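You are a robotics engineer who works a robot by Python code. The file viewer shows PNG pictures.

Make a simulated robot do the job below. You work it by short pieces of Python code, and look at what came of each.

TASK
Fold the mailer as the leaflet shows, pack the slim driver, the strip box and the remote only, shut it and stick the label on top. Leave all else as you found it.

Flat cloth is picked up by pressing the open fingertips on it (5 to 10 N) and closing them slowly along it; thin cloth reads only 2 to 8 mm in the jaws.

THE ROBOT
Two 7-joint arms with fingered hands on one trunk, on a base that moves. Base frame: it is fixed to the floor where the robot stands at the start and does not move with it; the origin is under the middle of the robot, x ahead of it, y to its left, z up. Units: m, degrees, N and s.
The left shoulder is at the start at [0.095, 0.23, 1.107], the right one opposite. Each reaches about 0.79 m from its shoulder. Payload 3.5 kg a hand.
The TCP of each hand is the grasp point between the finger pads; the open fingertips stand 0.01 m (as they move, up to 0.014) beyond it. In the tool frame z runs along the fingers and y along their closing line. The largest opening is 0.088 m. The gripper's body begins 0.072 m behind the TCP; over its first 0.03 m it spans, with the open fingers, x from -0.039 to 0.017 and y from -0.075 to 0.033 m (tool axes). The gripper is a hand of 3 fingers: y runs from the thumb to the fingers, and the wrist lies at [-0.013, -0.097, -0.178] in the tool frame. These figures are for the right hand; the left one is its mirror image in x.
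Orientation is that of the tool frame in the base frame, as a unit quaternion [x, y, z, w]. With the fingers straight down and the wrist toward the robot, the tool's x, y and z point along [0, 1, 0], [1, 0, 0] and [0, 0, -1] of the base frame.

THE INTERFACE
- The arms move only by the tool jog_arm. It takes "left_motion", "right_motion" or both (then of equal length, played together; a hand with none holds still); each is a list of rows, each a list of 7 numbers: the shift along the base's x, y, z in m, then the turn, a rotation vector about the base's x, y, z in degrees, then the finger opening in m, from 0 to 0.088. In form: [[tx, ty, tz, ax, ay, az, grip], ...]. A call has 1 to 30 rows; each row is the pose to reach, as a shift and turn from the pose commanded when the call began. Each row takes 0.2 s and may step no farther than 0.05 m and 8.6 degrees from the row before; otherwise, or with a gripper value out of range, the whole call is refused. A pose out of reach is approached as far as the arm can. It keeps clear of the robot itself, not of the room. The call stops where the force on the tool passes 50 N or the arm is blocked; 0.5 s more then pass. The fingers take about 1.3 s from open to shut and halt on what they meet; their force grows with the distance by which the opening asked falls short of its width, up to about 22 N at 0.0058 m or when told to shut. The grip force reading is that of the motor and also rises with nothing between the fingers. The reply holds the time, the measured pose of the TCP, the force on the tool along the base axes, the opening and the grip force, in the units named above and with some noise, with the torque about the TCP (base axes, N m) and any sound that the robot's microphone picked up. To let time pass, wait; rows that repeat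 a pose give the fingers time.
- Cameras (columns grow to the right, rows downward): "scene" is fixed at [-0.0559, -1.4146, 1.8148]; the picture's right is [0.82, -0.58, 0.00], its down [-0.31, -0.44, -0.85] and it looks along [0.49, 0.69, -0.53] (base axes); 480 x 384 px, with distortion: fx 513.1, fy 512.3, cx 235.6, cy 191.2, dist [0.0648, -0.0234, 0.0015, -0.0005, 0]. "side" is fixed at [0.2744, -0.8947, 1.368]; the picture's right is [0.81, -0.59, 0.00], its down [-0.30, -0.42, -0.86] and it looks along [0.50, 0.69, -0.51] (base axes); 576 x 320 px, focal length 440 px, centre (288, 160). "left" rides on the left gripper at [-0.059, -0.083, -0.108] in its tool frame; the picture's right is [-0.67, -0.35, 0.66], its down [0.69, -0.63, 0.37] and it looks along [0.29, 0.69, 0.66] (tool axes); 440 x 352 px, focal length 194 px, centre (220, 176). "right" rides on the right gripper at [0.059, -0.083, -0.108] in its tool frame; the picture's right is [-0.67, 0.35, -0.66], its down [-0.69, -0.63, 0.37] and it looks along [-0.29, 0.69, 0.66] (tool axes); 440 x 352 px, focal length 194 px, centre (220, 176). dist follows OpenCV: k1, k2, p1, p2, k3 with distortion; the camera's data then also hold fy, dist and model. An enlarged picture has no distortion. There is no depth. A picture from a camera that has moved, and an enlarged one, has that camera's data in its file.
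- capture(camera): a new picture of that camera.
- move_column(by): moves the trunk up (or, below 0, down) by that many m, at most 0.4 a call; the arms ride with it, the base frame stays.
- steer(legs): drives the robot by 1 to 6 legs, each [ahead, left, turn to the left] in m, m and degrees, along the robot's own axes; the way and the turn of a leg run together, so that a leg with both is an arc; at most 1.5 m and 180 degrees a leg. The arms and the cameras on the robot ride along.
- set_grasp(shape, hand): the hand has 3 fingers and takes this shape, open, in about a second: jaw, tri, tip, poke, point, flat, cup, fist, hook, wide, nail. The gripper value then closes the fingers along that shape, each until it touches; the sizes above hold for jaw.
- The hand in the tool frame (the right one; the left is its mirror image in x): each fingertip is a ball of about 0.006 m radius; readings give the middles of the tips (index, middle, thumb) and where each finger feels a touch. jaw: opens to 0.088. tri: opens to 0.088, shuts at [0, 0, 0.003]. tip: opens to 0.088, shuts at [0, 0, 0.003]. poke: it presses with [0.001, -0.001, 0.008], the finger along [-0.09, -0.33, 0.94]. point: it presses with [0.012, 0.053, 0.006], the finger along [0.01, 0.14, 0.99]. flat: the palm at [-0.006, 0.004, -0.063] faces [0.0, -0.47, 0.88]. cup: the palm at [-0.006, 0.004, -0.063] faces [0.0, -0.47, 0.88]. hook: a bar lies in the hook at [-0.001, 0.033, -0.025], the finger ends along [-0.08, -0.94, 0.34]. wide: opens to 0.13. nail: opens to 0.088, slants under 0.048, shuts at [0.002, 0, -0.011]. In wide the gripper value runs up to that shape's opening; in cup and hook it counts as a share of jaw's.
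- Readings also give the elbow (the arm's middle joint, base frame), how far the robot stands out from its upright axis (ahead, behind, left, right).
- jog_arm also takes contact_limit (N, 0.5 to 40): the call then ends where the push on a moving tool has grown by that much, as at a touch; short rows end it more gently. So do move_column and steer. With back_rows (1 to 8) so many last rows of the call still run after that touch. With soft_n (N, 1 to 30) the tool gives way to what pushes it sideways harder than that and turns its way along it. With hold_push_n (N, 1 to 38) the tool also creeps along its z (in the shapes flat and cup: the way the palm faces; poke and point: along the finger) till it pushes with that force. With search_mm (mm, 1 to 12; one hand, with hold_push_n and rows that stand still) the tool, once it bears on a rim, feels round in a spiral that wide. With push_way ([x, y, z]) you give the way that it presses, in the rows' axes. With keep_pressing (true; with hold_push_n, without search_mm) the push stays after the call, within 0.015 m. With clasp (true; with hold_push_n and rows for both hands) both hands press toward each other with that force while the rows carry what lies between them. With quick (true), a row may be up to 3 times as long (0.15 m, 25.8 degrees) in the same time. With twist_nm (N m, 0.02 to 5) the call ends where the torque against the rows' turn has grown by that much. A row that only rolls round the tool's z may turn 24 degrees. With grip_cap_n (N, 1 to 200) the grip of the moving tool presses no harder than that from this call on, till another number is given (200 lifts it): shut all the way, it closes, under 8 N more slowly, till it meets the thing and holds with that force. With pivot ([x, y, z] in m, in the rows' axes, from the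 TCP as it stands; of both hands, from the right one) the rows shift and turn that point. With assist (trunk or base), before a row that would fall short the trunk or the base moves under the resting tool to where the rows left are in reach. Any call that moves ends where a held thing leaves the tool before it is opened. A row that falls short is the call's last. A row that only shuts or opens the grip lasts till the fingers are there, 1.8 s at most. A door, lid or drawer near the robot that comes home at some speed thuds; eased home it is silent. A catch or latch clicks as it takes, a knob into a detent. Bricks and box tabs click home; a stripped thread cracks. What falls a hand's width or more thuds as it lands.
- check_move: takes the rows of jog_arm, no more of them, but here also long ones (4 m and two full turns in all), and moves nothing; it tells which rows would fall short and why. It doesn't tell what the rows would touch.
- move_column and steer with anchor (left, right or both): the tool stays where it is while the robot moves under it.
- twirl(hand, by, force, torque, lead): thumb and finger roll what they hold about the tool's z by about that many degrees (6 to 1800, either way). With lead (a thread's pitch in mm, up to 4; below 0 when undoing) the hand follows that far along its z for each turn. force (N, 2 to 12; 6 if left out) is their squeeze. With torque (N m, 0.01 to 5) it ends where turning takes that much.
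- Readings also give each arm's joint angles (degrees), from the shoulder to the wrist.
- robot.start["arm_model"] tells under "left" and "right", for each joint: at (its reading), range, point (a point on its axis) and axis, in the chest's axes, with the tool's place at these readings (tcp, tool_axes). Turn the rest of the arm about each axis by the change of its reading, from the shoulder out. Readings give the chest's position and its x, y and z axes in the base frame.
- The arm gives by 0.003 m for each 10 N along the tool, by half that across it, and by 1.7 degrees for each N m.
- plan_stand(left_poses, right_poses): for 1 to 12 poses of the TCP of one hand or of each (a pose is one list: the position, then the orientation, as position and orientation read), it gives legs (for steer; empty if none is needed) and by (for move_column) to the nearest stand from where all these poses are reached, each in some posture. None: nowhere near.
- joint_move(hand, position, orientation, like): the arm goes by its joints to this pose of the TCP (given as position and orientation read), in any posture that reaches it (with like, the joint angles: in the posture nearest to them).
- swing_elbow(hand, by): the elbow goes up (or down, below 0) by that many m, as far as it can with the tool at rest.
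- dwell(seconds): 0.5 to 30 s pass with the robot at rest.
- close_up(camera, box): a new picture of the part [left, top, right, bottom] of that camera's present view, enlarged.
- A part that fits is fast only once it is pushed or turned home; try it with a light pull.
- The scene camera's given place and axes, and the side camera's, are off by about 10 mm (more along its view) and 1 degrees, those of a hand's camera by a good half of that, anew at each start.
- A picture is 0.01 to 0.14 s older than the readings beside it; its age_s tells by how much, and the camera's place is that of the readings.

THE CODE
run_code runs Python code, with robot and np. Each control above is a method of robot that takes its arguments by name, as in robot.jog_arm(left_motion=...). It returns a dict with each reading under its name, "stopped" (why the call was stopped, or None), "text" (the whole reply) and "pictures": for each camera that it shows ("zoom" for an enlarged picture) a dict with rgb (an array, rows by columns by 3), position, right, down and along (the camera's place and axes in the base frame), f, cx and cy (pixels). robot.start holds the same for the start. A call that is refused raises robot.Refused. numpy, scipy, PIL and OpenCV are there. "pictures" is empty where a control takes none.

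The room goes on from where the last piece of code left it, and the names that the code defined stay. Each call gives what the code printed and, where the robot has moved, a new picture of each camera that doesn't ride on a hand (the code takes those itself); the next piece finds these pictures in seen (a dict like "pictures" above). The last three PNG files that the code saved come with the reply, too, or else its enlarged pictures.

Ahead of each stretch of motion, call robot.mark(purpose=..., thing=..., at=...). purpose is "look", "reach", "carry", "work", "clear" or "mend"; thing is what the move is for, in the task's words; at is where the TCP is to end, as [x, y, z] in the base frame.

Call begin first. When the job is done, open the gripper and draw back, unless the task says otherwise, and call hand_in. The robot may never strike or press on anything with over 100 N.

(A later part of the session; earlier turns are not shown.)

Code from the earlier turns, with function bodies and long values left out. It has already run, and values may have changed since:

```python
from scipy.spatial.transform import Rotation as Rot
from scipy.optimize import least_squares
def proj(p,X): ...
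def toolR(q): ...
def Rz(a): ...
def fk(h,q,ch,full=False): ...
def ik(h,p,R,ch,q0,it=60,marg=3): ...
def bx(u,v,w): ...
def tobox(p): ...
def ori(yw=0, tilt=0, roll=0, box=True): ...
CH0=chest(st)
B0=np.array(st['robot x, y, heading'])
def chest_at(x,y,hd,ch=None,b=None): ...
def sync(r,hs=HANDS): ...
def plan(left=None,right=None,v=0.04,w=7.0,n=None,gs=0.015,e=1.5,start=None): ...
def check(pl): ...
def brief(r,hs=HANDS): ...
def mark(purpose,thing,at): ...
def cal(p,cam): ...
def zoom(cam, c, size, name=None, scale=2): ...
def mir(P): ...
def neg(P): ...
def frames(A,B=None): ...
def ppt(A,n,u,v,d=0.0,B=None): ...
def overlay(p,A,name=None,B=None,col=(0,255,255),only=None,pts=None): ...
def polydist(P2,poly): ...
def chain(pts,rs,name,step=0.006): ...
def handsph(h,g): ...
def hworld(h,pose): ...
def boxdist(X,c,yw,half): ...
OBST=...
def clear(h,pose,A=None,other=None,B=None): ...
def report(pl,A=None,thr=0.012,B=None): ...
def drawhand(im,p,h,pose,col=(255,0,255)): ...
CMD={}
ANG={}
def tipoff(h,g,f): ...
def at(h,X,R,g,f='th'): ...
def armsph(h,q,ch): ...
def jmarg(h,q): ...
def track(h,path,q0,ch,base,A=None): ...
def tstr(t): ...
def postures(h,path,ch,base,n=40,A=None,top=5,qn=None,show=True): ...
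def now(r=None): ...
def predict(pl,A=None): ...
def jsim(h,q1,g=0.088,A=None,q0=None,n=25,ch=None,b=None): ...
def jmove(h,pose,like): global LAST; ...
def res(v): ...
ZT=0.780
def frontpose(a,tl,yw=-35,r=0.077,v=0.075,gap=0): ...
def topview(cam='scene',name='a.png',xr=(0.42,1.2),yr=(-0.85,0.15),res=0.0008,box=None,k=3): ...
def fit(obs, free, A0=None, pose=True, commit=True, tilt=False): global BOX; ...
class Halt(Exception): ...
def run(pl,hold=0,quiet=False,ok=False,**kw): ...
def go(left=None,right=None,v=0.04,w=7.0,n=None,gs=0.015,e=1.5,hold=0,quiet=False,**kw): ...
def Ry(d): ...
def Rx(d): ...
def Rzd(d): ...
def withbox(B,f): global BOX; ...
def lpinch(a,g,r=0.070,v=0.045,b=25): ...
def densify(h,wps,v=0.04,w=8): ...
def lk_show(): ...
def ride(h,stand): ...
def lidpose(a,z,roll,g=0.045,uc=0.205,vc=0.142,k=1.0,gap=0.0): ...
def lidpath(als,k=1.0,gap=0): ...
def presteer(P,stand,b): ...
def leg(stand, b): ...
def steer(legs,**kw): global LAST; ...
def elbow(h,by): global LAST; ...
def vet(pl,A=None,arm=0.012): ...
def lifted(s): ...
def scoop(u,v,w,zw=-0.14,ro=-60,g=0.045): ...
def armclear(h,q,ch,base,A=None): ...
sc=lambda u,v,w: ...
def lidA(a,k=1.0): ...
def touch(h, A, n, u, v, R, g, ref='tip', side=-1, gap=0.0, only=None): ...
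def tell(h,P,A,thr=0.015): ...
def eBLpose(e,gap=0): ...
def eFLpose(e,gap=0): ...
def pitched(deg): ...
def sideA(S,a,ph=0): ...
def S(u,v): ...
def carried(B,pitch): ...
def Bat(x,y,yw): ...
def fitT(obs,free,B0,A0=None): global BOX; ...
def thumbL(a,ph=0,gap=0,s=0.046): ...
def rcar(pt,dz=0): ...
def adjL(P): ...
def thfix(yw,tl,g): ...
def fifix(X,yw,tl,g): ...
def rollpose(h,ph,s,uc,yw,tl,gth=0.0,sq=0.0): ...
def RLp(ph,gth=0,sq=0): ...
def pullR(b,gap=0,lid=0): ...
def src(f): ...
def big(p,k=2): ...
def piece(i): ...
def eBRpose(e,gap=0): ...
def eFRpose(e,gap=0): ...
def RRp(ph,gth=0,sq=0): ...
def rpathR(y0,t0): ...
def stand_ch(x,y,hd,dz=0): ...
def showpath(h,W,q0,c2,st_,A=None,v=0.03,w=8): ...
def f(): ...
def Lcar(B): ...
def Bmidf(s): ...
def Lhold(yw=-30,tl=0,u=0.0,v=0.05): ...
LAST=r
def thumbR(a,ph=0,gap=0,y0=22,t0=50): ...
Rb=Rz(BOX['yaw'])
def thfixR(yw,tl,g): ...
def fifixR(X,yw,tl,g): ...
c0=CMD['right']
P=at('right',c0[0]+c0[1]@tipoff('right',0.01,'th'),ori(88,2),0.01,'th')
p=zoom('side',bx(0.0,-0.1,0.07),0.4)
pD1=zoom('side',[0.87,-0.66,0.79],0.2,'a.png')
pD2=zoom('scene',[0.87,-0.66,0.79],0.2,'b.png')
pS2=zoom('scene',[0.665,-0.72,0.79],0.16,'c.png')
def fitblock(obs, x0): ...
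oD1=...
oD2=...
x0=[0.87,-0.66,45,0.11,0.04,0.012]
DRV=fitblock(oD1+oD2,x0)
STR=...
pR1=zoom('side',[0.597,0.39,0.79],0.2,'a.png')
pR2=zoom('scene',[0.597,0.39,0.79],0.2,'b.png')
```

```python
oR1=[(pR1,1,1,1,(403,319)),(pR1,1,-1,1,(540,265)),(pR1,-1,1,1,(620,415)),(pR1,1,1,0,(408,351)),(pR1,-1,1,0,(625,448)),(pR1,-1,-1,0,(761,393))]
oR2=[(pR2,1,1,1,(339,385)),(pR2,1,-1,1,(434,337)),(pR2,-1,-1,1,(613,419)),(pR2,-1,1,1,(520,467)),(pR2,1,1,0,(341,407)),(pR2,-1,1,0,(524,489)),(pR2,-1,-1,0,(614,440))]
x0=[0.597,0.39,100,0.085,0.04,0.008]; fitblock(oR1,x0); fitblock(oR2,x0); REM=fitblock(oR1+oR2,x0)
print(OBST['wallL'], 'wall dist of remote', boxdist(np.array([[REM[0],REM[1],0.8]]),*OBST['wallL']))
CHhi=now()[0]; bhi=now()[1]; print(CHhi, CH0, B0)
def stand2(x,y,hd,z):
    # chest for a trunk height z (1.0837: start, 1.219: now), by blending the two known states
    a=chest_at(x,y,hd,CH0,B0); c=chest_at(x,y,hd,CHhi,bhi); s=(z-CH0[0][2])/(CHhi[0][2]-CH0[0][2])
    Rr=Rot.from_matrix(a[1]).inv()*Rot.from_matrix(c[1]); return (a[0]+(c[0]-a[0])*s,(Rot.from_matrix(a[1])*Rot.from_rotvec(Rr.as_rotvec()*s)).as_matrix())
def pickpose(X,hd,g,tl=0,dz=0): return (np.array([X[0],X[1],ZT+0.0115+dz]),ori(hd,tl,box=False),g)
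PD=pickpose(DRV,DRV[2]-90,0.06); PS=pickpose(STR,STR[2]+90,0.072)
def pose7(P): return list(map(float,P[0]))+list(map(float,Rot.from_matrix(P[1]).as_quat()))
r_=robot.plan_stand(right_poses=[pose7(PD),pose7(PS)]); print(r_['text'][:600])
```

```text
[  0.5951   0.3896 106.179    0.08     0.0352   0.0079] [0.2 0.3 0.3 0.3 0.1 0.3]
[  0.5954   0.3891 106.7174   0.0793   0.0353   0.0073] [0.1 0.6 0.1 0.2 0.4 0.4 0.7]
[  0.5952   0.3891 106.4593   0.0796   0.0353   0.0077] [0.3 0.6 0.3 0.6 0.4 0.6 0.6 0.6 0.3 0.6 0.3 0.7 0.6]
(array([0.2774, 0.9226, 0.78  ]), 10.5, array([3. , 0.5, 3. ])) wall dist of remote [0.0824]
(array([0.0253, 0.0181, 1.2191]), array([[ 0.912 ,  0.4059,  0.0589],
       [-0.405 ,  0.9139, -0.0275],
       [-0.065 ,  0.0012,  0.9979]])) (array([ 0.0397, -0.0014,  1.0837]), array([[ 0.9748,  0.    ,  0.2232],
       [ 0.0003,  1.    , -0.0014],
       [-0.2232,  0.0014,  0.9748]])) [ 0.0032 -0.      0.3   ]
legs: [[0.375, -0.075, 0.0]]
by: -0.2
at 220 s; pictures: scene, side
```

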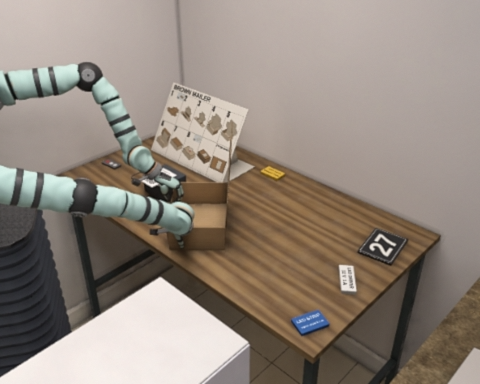

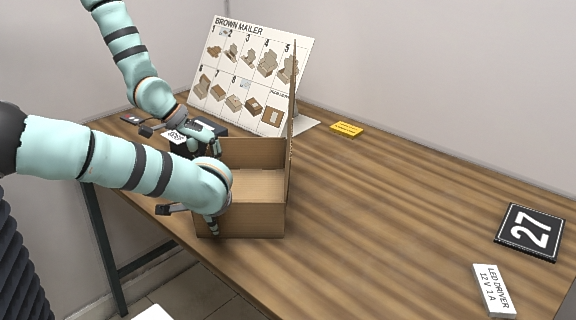

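```python
def colclear(st):
    # column as a rounded box (0.2 ahead, 0.18 to the sides) against the table's edge
    P=np.array([[sx*0.15,sy*0.13,0] for sx in(1,-1) for sy in(1,-1)])@Rzd(st[2]).T+[st[0],st[1],0.765]
    return (boxdist(P,*OBST['table'])-0.05).min(), boxdist(np.array([[st[0],st[1],0.4]]),*OBST['cabinet'])[0]
for st_ in [(0.2,-0.17,0),(0.21,-0.18,10),(0.2,-0.17,20),(0.22,-0.17,10),(0.19,-0.19,10),(0.17,-0.2,10)]:
  for z in (1.085,1.14):
    c2=stand2(*st_,z); print(st_,z,np.round(colclear(st_),3))
    for nm,P in (('driver',PD),('strip',PS)):
        o=postures('right',[P],c2,np.array(st_),n=14,show=False)
        print('    ',nm,[('%.0f'%t['score'],np.round(t['Q'][0]).astype(int).tolist(),round(t['cl']['cabinet']*1000)) for t in o[:2]])
```

```text
(0.2, -0.17, 0) 1.085 [0.054 0.355]
     driver [('54', [71, 13, 64, 55, -20, -74, 23], 71), ('54', [77, 64, -79, 55, 78, -60, 82], 79)]
     strip [('54', [53, 79, -54, 44, -78, 103, 38], 40), ('39', [45, 74, -32, 43, -97, 110, 38], 16)]
(0.2, -0.17, 0) 1.14 [0.054 0.355]
     driver [('53', [70, 48, -70, 31, -134, 52, -139], 106), ('53', [73, 48, -85, 31, 84, -48, 70], 114)]
     strip []
(0.21, -0.18, 10) 1.085 [0.066 0.343]
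     driver [('54', [65, 14, 74, 73, -14, -81, 14], 94), ('54', [88, 83, -110, 73, 80, -47, 96], 113)]
     strip [('54', [13, 90, -26, 57, -67, 96, 40], 60), ('54', [33, 97, -60, 58, -48, 90, 34], 88)]
(0.21, -0.18, 10) 1.14 [0.066 0.343]
     driver [('54', [76, 16, 107, 59, -47, -50, -5], 151), ('54', [37, 44, 5, 58, 36, -78, 63], 55)]
     strip [('54', [29, 81, -47, 44, -66, 95, 34], 84), ('54', [22, 77, -28, 43, -83, 100, 36], 62)]
(0.2, -0.17, 20) 1.085 [0.056 0.355]
     driver [('54', [29, 92, -40, 74, 76, -57, 88], 96), ('54', [44, 95, -62, 75, 78, -51, 90], 108)]
     strip [('54', [-15, 82, 12, 49, -83, 106, 33], 45), ('43', [62, 101, -127, 51, -13, 96, 9], 121)]
(0.2, -0.17, 20) 1.14 [0.056 0.355]
     driver [('54', [43, 84, -64, 63, -132, 48, -117], 142), ('54', [41, 83, -60, 63, 72, -49, 87], 139)]
     strip [('54', [24, 89, -76, 38, -32, 95, 18], 129), ('53', [4, 67, 23, 37, -125, 120, 25], 39)]
(0.22, -0.17, 10) 1.085 [0.055 0.351]
     driver [('54', [61, 16, 70, 74, -8, -84, 17], 97), ('54', [84, 15, 105, 74, -38, -62, -11], 138)]
     strip [('54', [8, 87, -14, 55, -76, 100, 39], 48), ('32', [76, 50, 123, 57, 43, 156, -48], 107)]
(0.22, -0.17, 10) 1.14 [0.055 0.351]
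     driver [('54', [43, 26, 41, 61, 10, -79, 39], 71), ('54', [54, 18, 65, 61, -10, -73, 22], 104)]
     strip [('54', [24, 80, -37, 42, -73, 98, 33], 77), ('54', [18, 71, -7, 42, -104, 110, 33], 41)]
(0.19, -0.19, 10) 1.085 [0.088 0.337]
     driver [('54', [71, 15, 79, 67, -23, -75, 13], 89), ('54', [56, 22, 53, 67, 1, -87, 33], 58)]
     strip [('54', [48, 95, -77, 56, -45, 89, 34], 90), ('54', [23, 90, -34, 55, -67, 95, 41], 57)]
(0.19, -0.19, 10) 1.14 [0.088 0.337]
     driver [('54', [47, 29, 33, 51, 10, -76, 45], 58), ('54', [66, 17, 83, 52, -32, -60, 15], 111)]
     strip [('54', [57, 82, -105, 40, -30, 90, 25], 123), ('54', [34, 79, -52, 40, -67, 96, 35], 79)]
(0.17, -0.2, 10) 1.085 [0.109 0.331]
     driver [('54', [66, 18, 66, 61, -16, -78, 25], 66), ('54', [62, 72, -59, 61, 73, -66, 86], 69)]
     strip [('54', [68, 92, -103, 53, -36, 88, 32], 96), ('53', [39, 91, -57, 53, -58, 92, 40], 69)]
(0.17, -0.2, 10) 1.14 [0.109 0.331]
     driver [('54', [61, 22, 64, 43, -22, -64, 29], 84), ('54', [66, 61, -78, 43, -130, 52, -127], 117)]
     strip [('54', [58, 78, -101, 35, -34, 92, 27], 108), ('54', [40, 76, -56, 35, -68, 97, 34], 74)]
at 220 s; pictures: none, as the robot has not moved
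```

```python
BOX=dict(O=np.array([0.6655,-0.1765,ZT]),yaw=np.radians(-35.6)); Rb=Rz(BOX['yaw'])
ST4=(0.20,-0.17,12); ch,b=now()
PRg=(np.array(LAST['right_position']),toolR(LAST,'right') if False else Rot.from_quat(LAST['right_orientation']).as_matrix(),0.01)
def arcst(b,lg,s):
    th=np.radians(lg[2]*s); V=np.eye(2) if abs(th)<1e-6 else np.array([[np.sin(th),-(1-np.cos(th))],[1-np.cos(th),np.sin(th)]])/th
    d=Rzd(b[2])[:2,:2]@V@(np.array(lg[:2])*s); return (b[0]+d[0],b[1]+d[1],b[2]+lg[2]*s)
lg=leg(ST4,b); print(lg)
for z in (1.219,1.15):
    q=np.array(LAST['right_joint angles'],float)
    for zz in np.linspace(1.219,z,5): q,ep,er=ik('right',PRg[0],PRg[1],stand2(*b,zz),q)
    for s in np.linspace(0,1,21):
        st_=arcst(b,lg,s); c2=stand2(*st_,z); q,ep,er=ik('right',PRg[0],PRg[1],c2,q); o=armclear('right',q,c2,np.array(st_))
        if round(s*20)%5==0: print(z,np.round(st_,2),np.round(colclear(st_),3),np.round(q).astype(int).tolist(),round(ep,4),{k:round(d*1000) for k,d in o.items() if d<0.1},fk('right',q,c2,True)[2][3].round(2))
    BT=Bat(0.68,-0.26,-5); locR=tobox(PRg[0]); Pg2=(BT['O']+Rz(BT['yaw'])@locR,Rz(BT['yaw']-BOX['yaw'])@PRg[1],0.01)
    def f():
        PlD=(bx(0.03,0.042,0.0145),ori(0,0),0.045); PlS=(bx(0.01,-0.068,0.0145),ori(90,0),0.06)
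        up=lambda P,d:(P[0]+[0,0,d],P[1],P[2])
        W=[PRg,Pg2,up(Pg2,0.1),up(PD,0.06),PD,up(PD,0.06),up(PlD,0.13),PlD,up(PlD,0.13),up(PS,0.07),PS,up(PS,0.07),up(PlS,0.13),PlS,up(PlS,0.13)]
        showpath('right',W,q,stand2(*ST4,z),ST4)
        for P in (PlD,PlS): print({k:(round(d*1000),str(n)) for k,(d,n) in clear('right',P,ANG).items() if d<0.02})
    withbox(BT,f)
```

```text
[0.1822680893064861, -0.16951902367572963, 35.7]
1.219 [  0.04   0.01 -23.7 ] [0.154 0.565] [76, 9, -122, 17, -15, 55, 76] 0.0001 {'chest': 90} [ 0.25 -0.3   1.11]
1.219 [  0.07  -0.04 -14.77] [0.141 0.506] [83, 33, -120, 67, -7, 18, 88] 0.0 {} [ 0.31 -0.42  1.18]
1.219 [ 0.1  -0.09 -5.85] [0.124 0.45 ] [82, 45, -120, 90, -2, -4, 94] 0.0 {} [ 0.38 -0.49  1.2 ]
1.219 [ 0.15 -0.13  3.08] [0.103 0.399] [77, 54, -118, 109, 2, -25, 100] 0.0 {} [ 0.46 -0.53  1.19]
1.219 [ 0.2  -0.17 12.  ] [0.072 0.355] [68, 60, -116, 123, 3, -46, 107] 0.0 {'column': 97} [ 0.54 -0.55  1.17]
0 [-0.047 -0.131  0.022] [59, 76, -101, 98, -35, 23, 77] err 0.000 jm 21 jump 14  el [ 0.49 -0.62  1.19]
1 [-0.047 -0.131  0.122] [78, 88, -111, 111, -43, 28, 90] err 0.000 jm 33 jump 6  el [ 0.47 -0.64  1.27]
2 [ 0.223 -0.383  0.071] [72, 56, -130, 35, 118, -30, 68] err 0.000 jm 3 jump 29  el [ 0.55 -0.53  1.18]
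3 [ 0.223 -0.383  0.011] [56, 42, -105, 5, 122, -34, 48] err 0.021 jm 3 jump 18  el [ 0.53 -0.49  1.08]
4 [ 0.223 -0.383  0.071] [68, 58, -113, 35, 104, -35, 71] err 0.021 jm 9 jump 18  el [ 0.55 -0.54  1.17]
5 [0.03  0.042 0.144] [101, 46, -119, 109, 68, -69, 141] err 0.000 jm 19 jump 13  el [ 0.58 -0.43  1.3 ]
6 [0.03  0.042 0.014] [84, 35, -121, 92, 53, -65, 146] err 0.000 jm 26 jump 5  el [ 0.59 -0.41  1.19]
7 [0.03  0.042 0.144] [101, 46, -119, 109, 68, -69, 141] err 0.000 jm 26 jump 5  el [ 0.58 -0.43  1.3 ]
8 [ 0.028 -0.462  0.081] [48, 67, -121, 11, -18, 109, 13] err 0.004 jm 9 jump 20  el [ 0.48 -0.61  1.13]
9 [ 0.028 -0.462  0.011] [40, 60, -100, 5, -30, 103, 15] err 0.033 jm 3 jump 16  el [ 0.47 -0.59  1.09]
10 [ 0.028 -0.462  0.081] [44, 68, -90, 11, -47, 109, 16] err 0.032 jm 3 jump 15  el [ 0.48 -0.61  1.13]
11 [ 0.01  -0.068  0.144] [74, 77, -93, 101, -64, 40, 110] err 0.004 jm 9 jump 18  el [ 0.51 -0.6   1.24]
12 [ 0.01  -0.068  0.014] [58, 63, -90, 84, -59, 33, 97] err 0.000 jm 43 jump 5  el [ 0.52 -0.57  1.15]
13 [ 0.01  -0.068  0.144] [74, 77, -94, 101, -63, 40, 110] err 0.000 jm 43 jump 5  el [ 0.51 -0.6   1.24]
{'table': (5, 'mi'), 'base': (2, 'mi'), 'back': (7, 'mi')}
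{'table': (5, 'mi'), 'base': (2, 'mi'), 'eBR': (15, 'flange'), 'dR': (13, 'wrist'), 'oR': (9, 'flange'), 'sR': (9, 'flange'), 'iR': (13, 'flange')}
1.15 [  0.04   0.01 -23.7 ] [0.154 0.565] [96, 29, -122, 60, -12, 33, 88] 0.0 {} [ 0.27 -0.38  1.15]
1.15 [  0.07  -0.04 -14.77] [0.141 0.506] [100, 42, -125, 87, -6, 11, 97] 0.0 {} [ 0.33 -0.45  1.18]
1.15 [ 0.1  -0.09 -5.85] [0.124 0.45 ] [100, 52, -127, 107, -1, -10, 102] 0.0 {} [ 0.4 -0.5  1.2]
1.15 [ 0.15 -0.13  3.08] [0.103 0.399] [97, 60, -128, 124, 4, -30, 108] 0.0 {} [ 0.48 -0.53  1.2 ]
1.15 [ 0.2  -0.17 12.  ] [0.072 0.355] [89, 65, -128, 139, 7, -53, 115] 0.0 {'column': 97} [ 0.57 -0.54  1.17]
0 [-0.047 -0.131  0.022] [81, 89, -116, 113, -34, 21, 82] err 0.000 jm 5 jump 15  el [ 0.49 -0.63  1.19]
1 [-0.047 -0.131  0.122] [104, 100, -125, 122, -51, 34, 99] err 0.000 jm 22 jump 8  el [ 0.45 -0.65  1.24]
2 [ 0.223 -0.383  0.071] [88, 70, -144, 48, -7, 18, 169] err 0.073 jm 3 jump 15  el [ 0.56 -0.57  1.17]
3 [ 0.223 -0.383  0.011] [83, 67, -144, 54, 8, -1, 169] err 0.073 jm 3 jump 9  el [ 0.56 -0.56  1.15]
4 [ 0.223 -0.383  0.071] [88, 70, -144, 48, -7, 18, 169] err 0.073 jm 3 jump 9  el [ 0.56 -0.57  1.17]
5 [0.03  0.042 0.144] [125, 49, -129, 119, 75, -64, 143] err 0.080 jm 3 jump 76  el [ 0.58 -0.42  1.31]
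6 [0.03  0.042 0.014] [105, 38, -130, 108, 58, -65, 155] err 0.000 jm 17 jump 5  el [ 0.62 -0.39  1.21]
7 [0.03  0.042 0.144] [125, 48, -130, 119, 75, -64, 143] err 0.000 jm 17 jump 5  el [ 0.58 -0.42  1.31]
8 [ 0.028 -0.462  0.081] [19, 82, -18, 44, 161, -109, -75] err 0.001 jm 3 jump 97  el [ 0.42 -0.67  1.1 ]
9 [ 0.028 -0.462  0.011] [26, 71, -22, 29, 154, -109, -83] err 0.000 jm 3 jump 7  el [ 0.45 -0.64  1.06]
10 [ 0.028 -0.462  0.081] [19, 82, -18, 44, 161, -109, -74] err 0.000 jm 3 jump 7  el [ 0.42 -0.67  1.1 ]
11 [ 0.01  -0.068  0.144] [42, 76, -34, 110, 123, -72, -19] err 0.000 jm 3 jump 10  el [ 0.49 -0.63  1.1 ]
12 [ 0.01  -0.068  0.014] [33, 64, -38, 100, 110, -64, -32] err 0.000 jm 34 jump 4  el [ 0.48 -0.61  1.02]
13 [ 0.01  -0.068  0.144] [42, 76, -34, 110, 123, -72, -19] err 0.000 jm 34 jump 4  el [ 0.49 -0.63  1.1 ]
{'table': (5, 'mi'), 'base': (2, 'mi'), 'back': (7, 'mi')}
{'table': (5, 'mi'), 'base': (2, 'mi'), 'eBR': (15, 'flange'), 'dR': (13, 'wrist'), 'oR': (9, 'flange'), 'sR': (9, 'flange'), 'iR': (13, 'flange')}
at 220 s; pictures: none, as the robot has not moved
```

```python
up=lambda P,d:(P[0]+[0,0,d],P[1],P[2])
PS2=pickpose(STR,STR[2]-90,0.072)
for z in (1.14,):
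    c2=stand2(*ST4,z)
    def f():
        PlD=(bx(0.028,0.035,0.0145),ori(0,0),0.05); PlS=(bx(-0.025,-0.055,0.0145),ori(0,0),0.064)
        for P in (PlD,PlS): print({k:(round(d*1000),str(n)) for k,(d,n) in clear('right',P,ANG).items() if d<0.02})
        for q0 in ([43,84,-64,63,72,-49,87],[66,17,83,52,-32,-60,15],[43,40,20,60,25,-78,50]):
            q,_,_=ik('right',PD[0],PD[1],c2,q0); print('start',np.round(q))
            W=[PD,up(PD,0.06),up(PlD,0.12),PlD,up(PlD,0.12),up(PS2,0.07),PS2,up(PS2,0.07),up(PlS,0.12),PlS,up(PlS,0.12)]
            showpath('right',W,q,c2,ST4)
    withbox(BT,f)
```

```text
{'table': (5, 'mi'), 'base': (2, 'mi'), 'back': (8, 'mi')}
{'table': (5, 'mi'), 'base': (2, 'mi'), 'front': (9, 'flange')}
start [ 53.  71. -63.  55.  71. -54.  82.]
0 [ 0.223 -0.383  0.071] [56, 78, -61, 63, 76, -62, 83] err 0.000 jm 53 jump 4  el [ 0.51 -0.62  1.11]
1 [0.028 0.035 0.134] [74, 57, -67, 122, 81, -112, 133] err 0.000 jm 22 jump 8  el [ 0.59 -0.52  1.11]
2 [0.028 0.035 0.014] [62, 50, -73, 112, 58, -100, 129] err 0.000 jm 22 jump 6  el [ 0.57 -0.51  1.03]
3 [0.028 0.035 0.134] [74, 57, -66, 122, 81, -113, 132] err 0.000 jm 22 jump 6  el [ 0.59 -0.52  1.1 ]
4 [ 0.028 -0.462  0.081] [50, 101, -72, 95, 97, -94, 159] err 0.000 jm 10 jump 6  el [ 0.43 -0.66  1.19]
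5 [ 0.028 -0.462  0.011] [46, 93, -75, 88, 90, -87, 160] err 0.000 jm 12 jump 4  el [ 0.45 -0.66  1.15]
6 [ 0.028 -0.462  0.081] [50, 101, -72, 95, 97, -94, 159] err 0.000 jm 12 jump 4  el [ 0.43 -0.66  1.19]
7 [-0.025 -0.055  0.134] [52, 71, -49, 141, 80, -117, 131] err 0.000 jm 3 jump 14  el [ 0.52 -0.6   1.08]
8 [-0.025 -0.055  0.014] [39, 62, -57, 130, 51, -103, 123] err 0.000 jm 3 jump 8  el [ 0.49 -0.6   1.01]
9 [-0.025 -0.055  0.134] [51, 70, -48, 141, 80, -118, 131] err 0.000 jm 3 jump 8  el [ 0.52 -0.6   1.08]
start [ 64.  19.  85.  55. -28. -62.  10.]
0 [ 0.223 -0.383  0.071] [70, 19, 86, 63, -28, -71, 8] err 0.000 jm 42 jump 4  el [ 0.59 -0.4   1.01]
1 [0.028 0.035 0.134] [35, -20, 6, 120, 13, -130, 51] err 0.000 jm 3 jump 20 chest 6 column -32 el [ 0.41 -0.25  0.89]
2 [0.028 0.035 0.014] [20, -9, -5, 110, 10, -105, 54] err 0.000 jm 3 jump 6 table 47 chest 6 column -62 el [ 0.37 -0.32  0.85]
3 [0.028 0.035 0.134] [35, -20, 5, 120, 13, -130, 51] err 0.000 jm 3 jump 6 table 47 chest 6 column -62 el [ 0.41 -0.25  0.89]
4 [ 0.028 -0.462  0.081] [39, 18, 59, 94, -5, -123, 86] err 0.000 jm 3 jump 6 table 48 chest 6 column -45 el [ 0.49 -0.45  0.9 ]
5 [ 0.028 -0.462  0.011] [33, 16, 57, 88, -6, -113, 90] err 0.000 jm 39 jump 5 cabinet 42 table 57 el [ 0.46 -0.45  0.88]
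6 [ 0.028 -0.462  0.081] [39, 18, 59, 94, -5, -123, 86] err 0.000 jm 39 jump 5 cabinet 42 table 57 el [ 0.49 -0.45  0.9 ]
7 [-0.025 -0.055  0.134] [27, -20, 12, 139, 25, -141, 44] err 0.000 jm 3 jump 7 table 49 chest -1 column -63 el [ 0.38 -0.27  0.87]
8 [-0.025 -0.055  0.014] [6, -5, -1, 128, 19, -108, 47] err 0.000 jm 3 jump 8 chest -1 column -69 el [ 0.31 -0.37  0.83]
9 [-0.025 -0.055  0.134] [26, -19, 11, 139, 25, -141, 46] err 0.000 jm 4 jump 8 chest 1 column -69 el [ 0.38 -0.27  0.87]
start [ 39.  39.  22.  54.  25. -77.  52.]
0 [ 0.223 -0.383  0.071] [41, 40, 25, 62, 29, -90, 54] err 0.000 jm 52 jump 6 cabinet 59 el [ 0.52 -0.53  0.96]
1 [0.028 0.035 0.134] [35, -9, -2, 120, 29, -140, 68] err 0.000 jm 14 jump 8 cabinet 43 table 48 chest 33 column -23 el [ 0.43 -0.3   0.88]
2 [0.028 0.035 0.014] [23, 5, -15, 110, 23, -112, 71] err 0.000 jm 14 jump 7 table 41 chest 33 column -25 el [ 0.4  -0.38  0.85]
3 [0.028 0.035 0.134] [35, -8, -2, 120, 30, -141, 69] err 0.000 jm 15 jump 7 table 41 chest 35 column -23 el [ 0.44 -0.3   0.88]
4 [ 0.028 -0.462  0.081] [32, 23, 51, 94, 11, -134, 100] err 0.000 jm 15 jump 6 cabinet 31 table 55 chest 34 column -27 el [ 0.47 -0.48  0.9 ]
5 [ 0.028 -0.462  0.011] [26, 21, 47, 87, 10, -122, 103] err 0.000 jm 30 jump 6 cabinet 8 table 58 el [ 0.44 -0.49  0.88]
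6 [ 0.028 -0.462  0.081] [32, 23, 51, 94, 11, -134, 100] err 0.000 jm 30 jump 6 cabinet 8 table 58 el [ 0.47 -0.48  0.9 ]
7 [-0.025 -0.055  0.134] [25, -11, 7, 139, 38, -150, 61] err 0.000 jm 4 jump 7 cabinet 30 chest 21 column -54 el [ 0.39 -0.31  0.86]
8 [-0.025 -0.055  0.014] [7, 9, -8, 128, 27, -112, 63] err 0.000 jm 5 jump 10 cabinet 13 chest 21 column -54 el [ 0.33 -0.43  0.84]
9 [-0.025 -0.055  0.134] [25, -10, 6, 139, 40, -151, 63] err 0.000 jm 5 jump 10 cabinet 13 chest 24 column -50 el [ 0.39 -0.31  0.86]
at 220 s; pictures: none, as the robot has not moved
```

```python
ST4=(0.20,-0.17,8); BT=Bat(0.70,-0.255,-5); ch,b=now()
Lm=np.array(LAST['left_position']); print('CMD-meas',CMD['left'][0]-Lm, CMD['right'][0]-np.array(LAST['right_position']))
cL=CMD['left']
Lrest=(np.array([0.535,0.0,1.02]),ori(-22,5,box=False),0.045)
Wl=[(cL[0]+[0,0,0.012],cL[1],0.016),(cL[0]+Rb@[-0.004,0,0.06],cL[1],0.03),Lrest]
pl=plan(left=Wl,v=0.035,gs=0.012); vet(pl)
t=track('left',pl['left'],LAST['left_joint angles'],ch,b); q=t['Q'][-1]; lg=leg(ST4,b)
for s in (0,0.25,0.5,0.75,1):
    st_=arcst(b,lg,s); c2=stand2(*st_,1.145); p_,R_,Ps,_=fk('left',q,c2,True); print(np.round(st_,2),p_.round(3),'elbow',Ps[3].round(2),{k:round(d*1000) for k,d in armclear('left',q,c2,np.array(st_),ANG).items() if d<0.1},{k:round(d*1000) for k,(d,n) in clear('left',(p_,R_,0.045),ANG).items() if d<0.1})
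PRm=pickpose(REM,REM[2]-90,0.05,dz=-0.001)
print({k:(round(d*1000),str(n)) for k,(d,n) in clear('left',PRm,ANG).items() if d<0.05})
def f():
    PlR=(bx(-0.035,0.047,0.0135),ori(0,0),0.045)
    showpath('left',[(p_,R_,0.045),up(PRm,0.07),PRm,up(PRm,0.07),(np.array([0.6,0.1,0.93]),ori(5,0),0.04),up(PlR,0.12),PlR],q,c2,ST4)
    print({k:(round(d*1000),str(n)) for k,(d,n) in clear('left',PlR,ANG).items() if d<0.02})
withbox(BT,f)
```

```text
CMD-meas [ 0.0026 -0.0007 -0.0023] [ 0.0011 -0.0001 -0.0083]
left 9 rows: front -0mm(ix,row0)
left err 0.000 jm 3 jump 8 mailer 78 q0 [98, 31, -140, 81, 26, -24, 138] qN [130, 53, -144, 127, 50, -49, 142]
every row is in reach
[  0.04   0.01 -23.7 ] [ 0.543 -0.003  0.905] elbow [0.46 0.2  1.32] {} {'printer': 68, 'label': 53, 'front': 80, 'eFL': 90, 'oL': 93, 'sL': 93, 'iL': 93}
[  0.07  -0.04 -15.77] [0.571 0.012 0.905] elbow [0.46 0.2  1.32] {} {'printer': 48, 'label': 40, 'front': 68, 'eFL': 72, 'oL': 74, 'sL': 76, 'iL': 76}
[ 0.11 -0.09 -7.85] [0.596 0.032 0.905] elbow [0.46 0.2  1.32] {} {'printer': 41, 'label': 38, 'front': 61, 'eFL': 62, 'oL': 64, 'sL': 67, 'iL': 67}
[ 0.15 -0.13  0.07] [0.619 0.054 0.905] elbow [0.46 0.21 1.32] {} {'printer': 41, 'label': 38, 'front': 70, 'eFL': 71, 'oL': 71, 'sL': 74, 'iL': 77}
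[ 0.2  -0.17  8.  ] [0.638 0.08  0.905] elbow [0.46 0.21 1.32] {} {'printer': 41, 'label': 38, 'front': 95, 'eFL': 96, 'oL': 95, 'sL': 97}
{'table': (1, 'mi'), 'wallL': (22, 'wrist')}
0 [-0.161  0.633  0.081] [111, 95, -144, 101, 54, -16, 76] err 0.000 jm 3 jump 7 wallL -6 el [0.3  0.36 1.24]
1 [-0.161  0.633  0.01 ] [82, 90, -121, 95, 29, -15, 98] err 0.000 jm 3 jump 14 wallL -8 el [0.32 0.36 1.19]
2 [-0.161  0.633  0.081] [111, 95, -144, 101, 54, -16, 75] err 0.000 jm 3 jump 15 wallL -8 el [0.3  0.36 1.24]
3 [-0.131  0.345  0.15 ] [119, 78, -127, 136, 55, -56, 112] err 0.000 jm 3 jump 5 wallL -6 el [0.38 0.31 1.28]
4 [-0.035  0.047  0.133] [120, 19, -108, 99, 81, -66, 126] err 0.000 jm 8 jump 6 wallL 60 el [0.53 0.05 1.25]
5 [-0.035  0.047  0.013] [105, 10, -115, 89, 66, -63, 132] err 0.000 jm 32 jump 4  el [0.54 0.03 1.16]
{'table': (4, 'mi'), 'base': (1, 'mi'), 'front': (12, 'palm')}
at 220 s; pictures: scene, side
```

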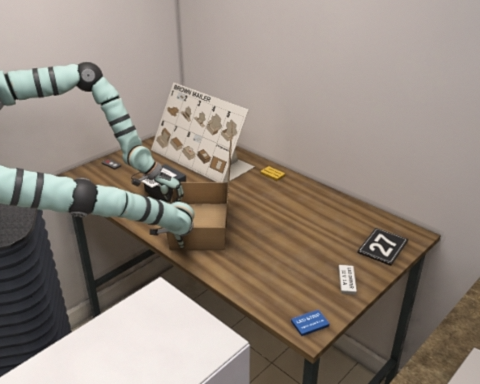

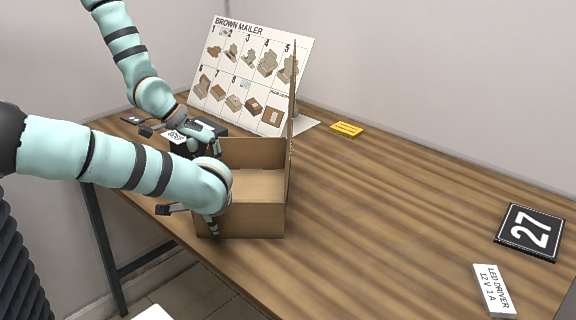

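```python
Lrest=(np.array([0.56,-0.02,1.02]),ori(-28,5,box=False),0.045)
Wl=[(cL[0]+[0,0,0.012],cL[1],0.016),(cL[0]+Rb@[-0.004,0,0.06],cL[1],0.03),Lrest]
pl=plan(left=Wl,v=0.035,gs=0.012); n=len(pl['left']); cR=CMD['right']
pl['right']=[(cR[0]+[0,0,0.011*min(1,(i+1)/3)],cR[1],0.0) for i in range(n)]
c=check(pl); assert c.startswith('every'),c
mark('clear','mailer front wall',Lrest[0]); r=run(pl)
assert abs(r['right_force'][2])<9 and r['left_position'][2]>1.0
mark('carry','mailer',CMD['right'][0])
r=robot.move_column(by=-0.075,anchor='right'); LAST=r; print(brief(r)); sync(r); print(r['chest position'],r['left_elbow'],r['right_elbow'],r['left_position'])
p=zoom('side',bx(0.0,-0.0,0.07),0.6); overlay(p,ANG,'a.png')
```

```text
t=222.9 stopped=None
 L box=[-0.1774  0.0666  0.2317] err=[ 0.   0.9 -8.3] ang=0.3 F=[-0.1  0.7  0.1] M=[0.02, -0.01, 0.03] w=0.0442 gf=0.1 q=[114, 63, -124, 123, 55, -54, 120]
 R box=[-0.0464 -0.1284  0.023 ] err=[ 1.3  1.9 -2. ] ang=0.1 F=[ 0.8 -0.4  6.3] M=[0.01, 0.09, 0.01] w=0.0069 gf=21.9 q=[79, 14, -121, 31, -14, 46, 79]
 | right_touch: [[0.0039, 0.005, 0.003], [-0.0099, 0.0044, 0.0007], [0.0005, -0.0049, 0.0006]] | left joints allow a turn about the tool's z of: [50.0, -90.0] | right joints allow a turn about the tool's z of: [130.0, 0.0] | stops so far: 1
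t=224.7 stopped=None
 L box=[-0.1774  0.0676  0.1562] err=[  0.6   1.8 -83.8] ang=0.3 F=[-0.1  0.2  0. ] M=[0.01, 0.01, -0.02] w=0.0442 gf=0.1 q=[85, 73, -82, 129, 66, -78, 107]
 R box=[-0.0469 -0.1285  0.0233] err=[ 0.9  2.1 -1.7] ang=0.1 F=[ 1.9 -1.1  4.6] M=[-0.04, 0.05, 0.0] w=0.0064 gf=22.0 q=[99, 31, -123, 65, -12, 31, 90]
 | right_touch: [[0.0037, 0.0037, 0.0028], [-0.0097, 0.0054, 0.0019], [0.0004, -0.0056, 0.0011]] | stops so far: 1
[0.0565, 0.0079, 1.1421] [0.4787, 0.32, 1.176] [0.272, -0.3823, 1.1577] [0.5606, -0.0182, 0.9362]
at 225 s; pictures: scene, side, a.png
```

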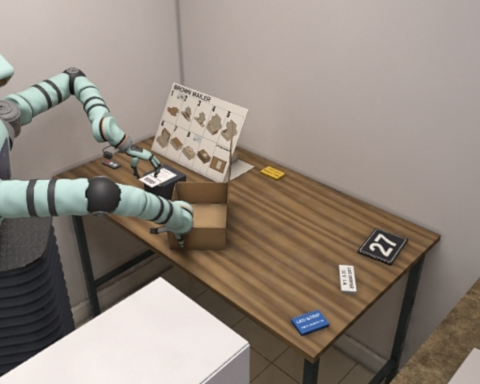

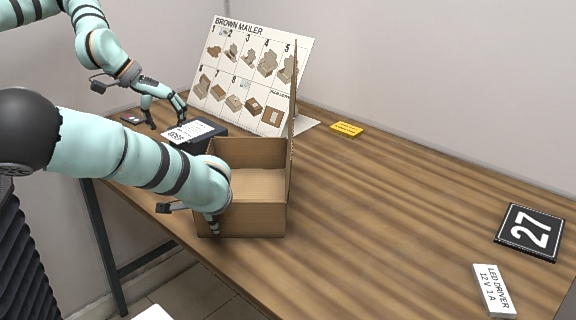

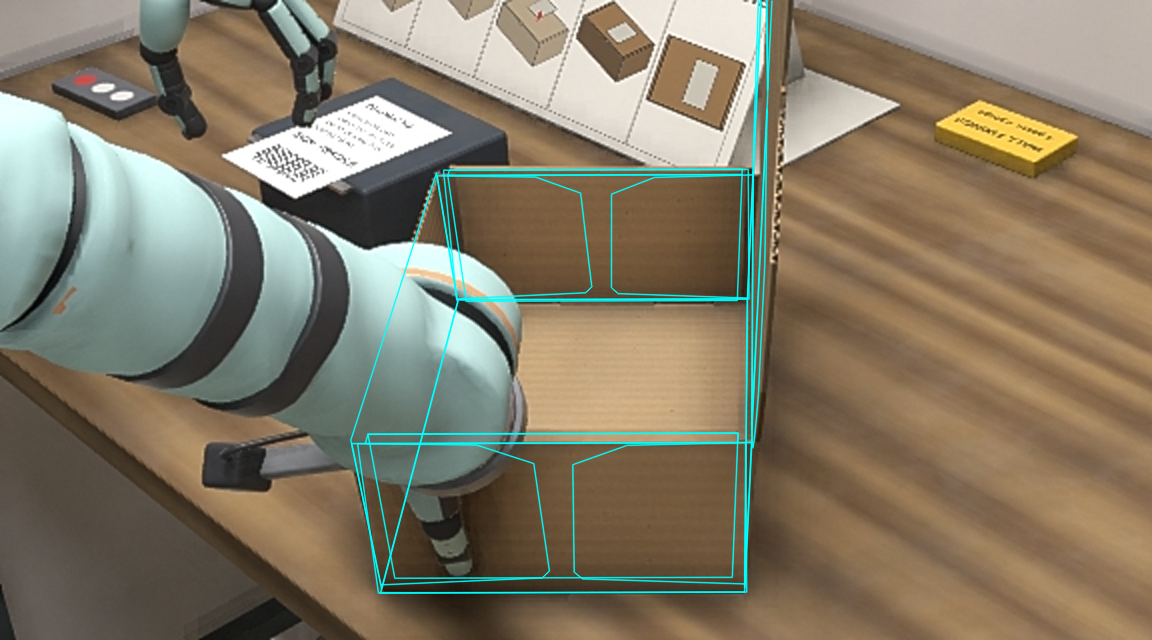

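```python
ch,b=now(); lg=leg(ST4,b); q=LAST['left_joint angles']; worst=1
for s in np.linspace(0,1,6):
    st_=arcst(b,lg,s); c2=chest_at(*st_,ch,b); p_,R_,Ps,_=fk('left',q,c2,True); o=armclear('left',q,c2,np.array(st_),ANG); o2=clear('left',(p_,R_,0.045),ANG)
    worst=min(worst,min(o.values()),min(d for d,n in o2.values()))
    print(np.round(st_,2),p_.round(3),'elbow',Ps[3].round(2),{k:round(d*1000) for k,d in o.items() if d<0.1},{k:round(d*1000) for k,(d,n) in o2.items() if d<0.08})
assert worst>0.03
r=steer([lg],anchor='right')
p=zoom('side',bx(0.0,-0.0,0.07),0.6); overlay(p,ANG,'a.png')
ps=zoom('scene',bx(0.0,-0.0,0.07),0.7); overlay(ps,ANG,'b.png')
```

```text
[  0.04   0.01 -23.7 ] [ 0.559 -0.017  0.939] elbow [0.48 0.33 1.18] {'wallL': 61} {}
[  0.06  -0.03 -17.36] [ 0.583 -0.003  0.939] elbow [0.47 0.33 1.18] {'wallL': 55} {'front': 77}
[  0.09  -0.07 -11.02] [0.605 0.014 0.939] elbow [0.45 0.33 1.18] {'wallL': 51} {'printer': 78, 'label': 73, 'front': 73, 'eFL': 75, 'oL': 75, 'sL': 77, 'iL': 77}
[ 0.12 -0.11 -4.68] [0.625 0.033 0.939] elbow [0.44 0.33 1.18] {'wallL': 49} {'printer': 77, 'label': 70, 'front': 74, 'eFL': 76, 'oL': 75, 'sL': 77, 'iL': 79}
[ 0.16 -0.14  1.66] [0.643 0.054 0.939] elbow [0.42 0.33 1.18] {'wallL': 47} {'printer': 73, 'label': 70}
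[ 0.2  -0.17  8.  ] [0.659 0.077 0.939] elbow [0.41 0.33 1.18] {'wallL': 48} {'printer': 73, 'label': 70}
t=230.3 stopped=None
 L box=[-0.1543  0.2059  0.1562] err=[99.3 98.9  0. ] ang=31.9 F=[0.2 0.2 0.3] M=[-0.02, 0.04, 0.02] w=0.0442 gf=0.1 q=[85, 73, -82, 129, 66, -78, 107]
 R box=[-0.0515 -0.1247  0.0224] err=[-1.5  5.8 -0.9] ang=0.3 F=[ 0.9 -0.2  6.1] M=[-0.07, 0.09, 0.06] w=0.0062 gf=21.8 q=[95, 60, -129, 139, 10, -52, 116]
 | right_touch: [[0.0041, 0.0035, 0.0031], [-0.0086, 0.0042, 0.0019], [0.001, -0.0051, 0.0021]] | stops so far: 1
  base [0.1977, -0.1655, 7.8] elbows [0.4084, 0.3312, 1.1745] [0.5688, -0.5282, 1.1792] chest [0.2175, -0.1615, 1.1397] out [0.545, 0.26, 0.531, 0.488]
at 230 s; pictures: scene, side, a.png, b.png
```

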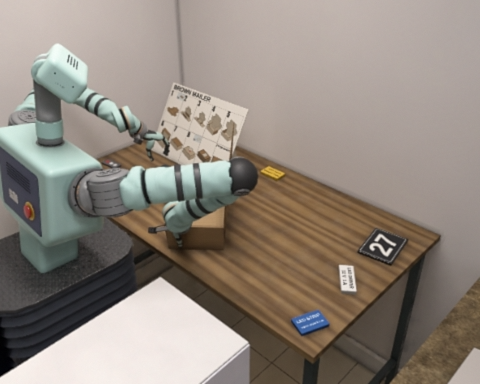

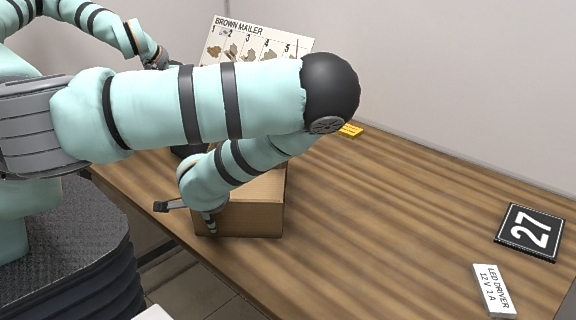

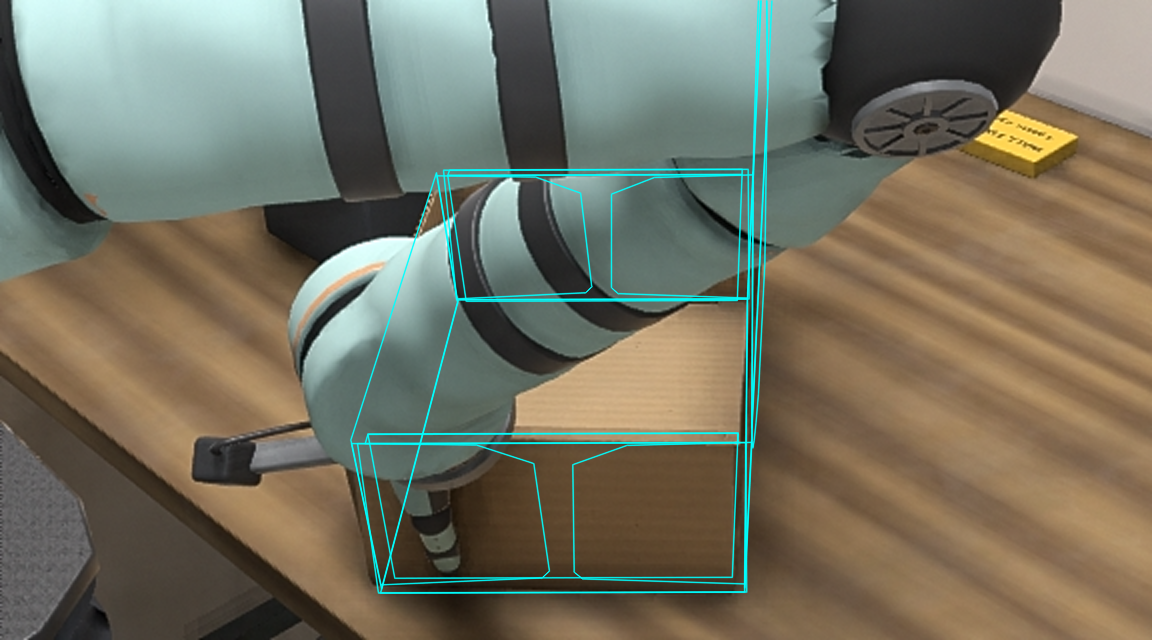

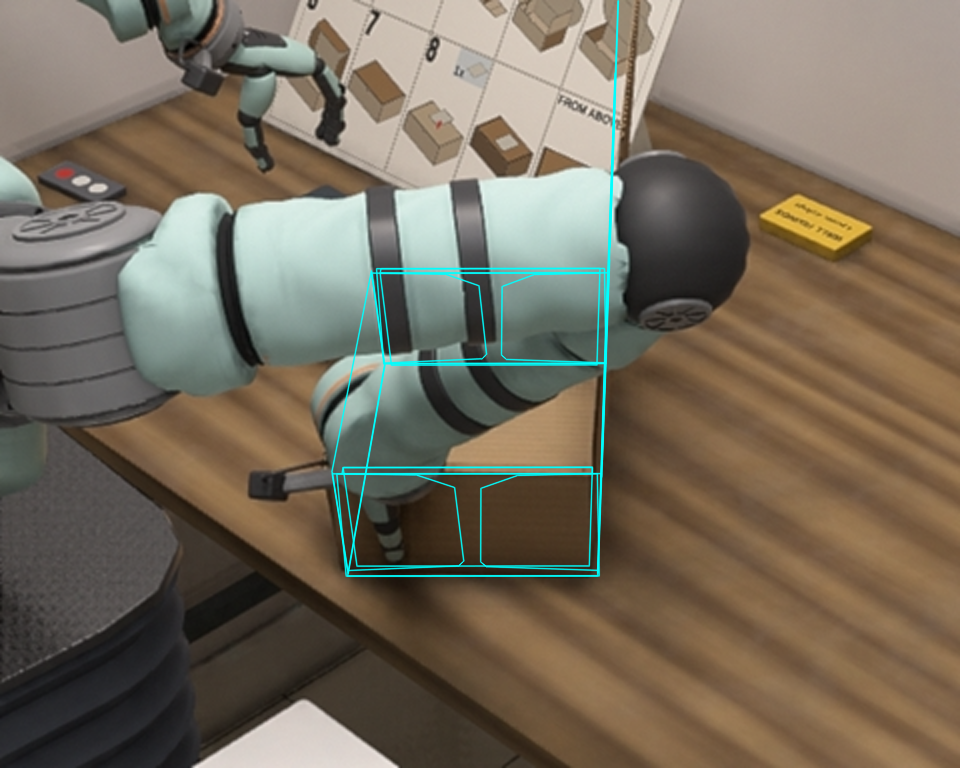

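```python
BOX['O']=BOX['O']+Rb@[-0.004,0.004,0]; B1=dict(BOX); cR=[CMD['right'][0].copy(),CMD['right'][1].copy(),0.0]; CMD['right'][2]=0.0; locR=tobox(cR[0]); print(locR)
Pg2=(BT['O']+Rz(BT['yaw'])@locR+[0,0,0.003],Rz(BT['yaw']-B1['yaw'])@cR[1],0.0)
pl=plan(right=[(cR[0]+[0,0,0.003]+(Pg2[0]-cR[0])*0.01,cR[1],0.0),Pg2],v=0.022,w=4.5)
ch,b=now(); t=track('right',pl['right'],LAST['right_joint angles'],ch,b); print(tstr(t))
for i,P in enumerate(pl['right']):
    yw=B1['yaw']+np.arctan2(*(P[1]@cR[1].T)[[1,0],0]); O=P[0]-Rz(yw)@locR; O[2]=ZT; B=dict(O=O,yaw=yw)
    print(i,withbox(B,lambda:(round(armclear('right',t['Q'][i],ch,b,ANG)['mailer']*1000),{k:round(d*1000) for k,(d,n) in clear('left',CMD['left'],ANG).items() if d<0.06},np.round([ppt(ANG,'dL',0.309,0.201),ppt(ANG,'oL',0.088,0.134),ppt(ANG,'oL',-0.088,0.134),ppt(ANG,'dR',0.309,-0.201)],3)[:,:2].tolist())))
print(check(pl)[:200])
def f():
    W=[up(Pg2,0.085)[:2]+(0.04,),(np.array([0.70,-0.52,0.91]),ori(30,0,box=False),0.05),up(PD,0.07),up(PD,0.035)]
    path=pl['right']+densify('right',[Pg2]+W,0.06,14)[1:]; print(len(path))
    showpath('right',[Pg2]+W,t['Q'][-1],ch,b,ANG); print(check({'right':path}))
withbox(BT,f)
```

```text
[-0.0475 -0.1287  0.0224]
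err 0.000 jm 6 jump 12  q0 [97, 62, -130, 138, 8, -47, 113] qN [91, 81, -123, 109, -29, 24, 79]
0 (48, {}, [[0.858, -0.06], [0.813, -0.112], [0.667, -0.013], [0.634, -0.394]])
1 (48, {}, [[0.851, -0.05], [0.81, -0.104], [0.657, -0.018], [0.653, -0.4]])
2 (48, {}, [[0.844, -0.043], [0.807, -0.1], [0.648, -0.026], [0.673, -0.407]])
3 (48, {}, [[0.836, -0.04], [0.804, -0.1], [0.64, -0.038], [0.695, -0.416]])
4 (48, {}, [[0.829, -0.04], [0.802, -0.103], [0.633, -0.054], [0.717, -0.426]])
5 (48, {}, [[0.822, -0.046], [0.8, -0.11], [0.628, -0.074], [0.74, -0.439]])
6 (48, {}, [[0.817, -0.056], [0.799, -0.122], [0.625, -0.099], [0.765, -0.454]])
7 (48, {}, [[0.814, -0.063], [0.799, -0.13], [0.624, -0.115], [0.779, -0.464]])
every row is in reach
right fingertips at the last pose, as now bent (base frame): [[0.638, -0.372, 0.803], [0.651, -0.373, 0.805], [0.639, -0.388, 0.804]]
28
0 [-0.047 -0.129  0.11 ] [112, 89, -133, 115, -38, 33, 90] err 0.000 jm 14 jump 7 mailer 48 el [ 0.47 -0.62  1.25]
1 [ 0.023 -0.264  0.13 ] [124, 105, -144, 111, -80, 23, 164] err 0.000 jm 3 jump 14  el [ 0.39 -0.66  1.24]
2 [ 0.204 -0.389  0.081] [77, 52, -144, 5, -24, 58, 169] err 0.072 jm 3 jump 37  el [ 0.57 -0.52  1.08]
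3 [ 0.204 -0.389  0.046] [73, 50, -144, 5, -18, 52, 169] err 0.067 jm 3 jump 3  el [ 0.56 -0.53  1.06]
right hand would fall short: row 24, 25, 26, 27, 28 (row 24: joint 5, 7 at its end (1 is at the shoulder); short by 0.022 m and 7.0 degrees; another posture of the arm reaches the last pose; with assist the robot looks for a place from which the rows are in reach)
right fingertips at the last pose, as now bent (base frame): [[0.876, -0.663, 0.824], [0.869, -0.674, 0.825], [0.863, -0.655, 0.825]]
at 230 s; pictures: scene, side
```

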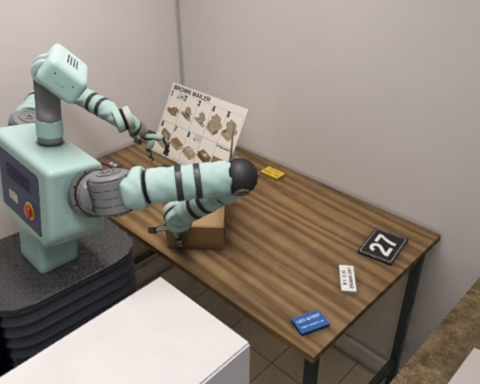

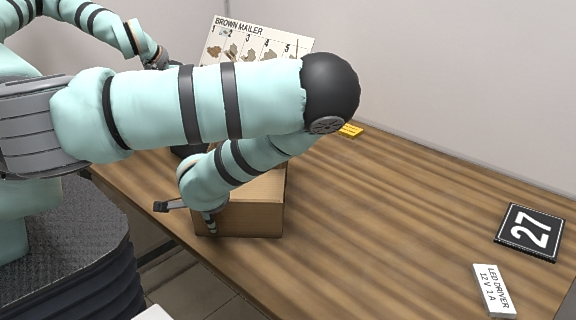

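```python
mark('carry','mailer',Pg2[0]); r=run(pl,hold=1)
BOX=dict(BT); Rb=Rz(BOX['yaw']); print(r['right_elbow'])
p=zoom('side',bx(0.0,-0.0,0.1),0.7); overlay(p,ANG,'a.png')
ps=zoom('scene',bx(0.0,-0.0,0.1),0.7); overlay(ps,ANG,'b.png')
pr=zoom('right',bx(0.05,-0.1,0.04),2.0); overlay(pr,ANG,'c.png')
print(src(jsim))
```

```text
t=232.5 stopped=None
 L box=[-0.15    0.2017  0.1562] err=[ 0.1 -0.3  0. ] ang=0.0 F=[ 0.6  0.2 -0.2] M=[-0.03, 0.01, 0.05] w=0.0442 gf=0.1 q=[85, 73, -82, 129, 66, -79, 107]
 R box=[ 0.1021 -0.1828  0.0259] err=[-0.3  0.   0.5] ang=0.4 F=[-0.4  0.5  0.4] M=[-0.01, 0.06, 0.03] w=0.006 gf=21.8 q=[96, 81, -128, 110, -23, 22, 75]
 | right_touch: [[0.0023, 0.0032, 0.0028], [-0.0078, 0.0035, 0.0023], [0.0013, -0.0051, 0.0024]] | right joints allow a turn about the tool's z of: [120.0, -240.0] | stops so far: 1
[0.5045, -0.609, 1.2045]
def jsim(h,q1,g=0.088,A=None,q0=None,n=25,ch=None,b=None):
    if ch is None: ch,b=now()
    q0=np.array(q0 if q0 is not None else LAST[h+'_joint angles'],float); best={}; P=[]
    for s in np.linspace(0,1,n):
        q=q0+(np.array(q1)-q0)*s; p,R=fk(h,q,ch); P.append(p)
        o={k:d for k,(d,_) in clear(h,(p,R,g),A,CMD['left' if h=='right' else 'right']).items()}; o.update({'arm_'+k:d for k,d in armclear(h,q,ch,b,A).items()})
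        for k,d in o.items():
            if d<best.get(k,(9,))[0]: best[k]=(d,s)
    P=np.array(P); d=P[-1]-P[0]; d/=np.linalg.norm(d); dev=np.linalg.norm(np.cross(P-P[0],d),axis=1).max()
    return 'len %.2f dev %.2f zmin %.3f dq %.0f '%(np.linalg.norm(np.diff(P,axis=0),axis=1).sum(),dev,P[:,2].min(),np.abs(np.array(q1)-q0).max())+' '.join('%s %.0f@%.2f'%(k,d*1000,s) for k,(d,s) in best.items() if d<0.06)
at 232 s; pictures: scene, side, a.png, b.png, c.png
```

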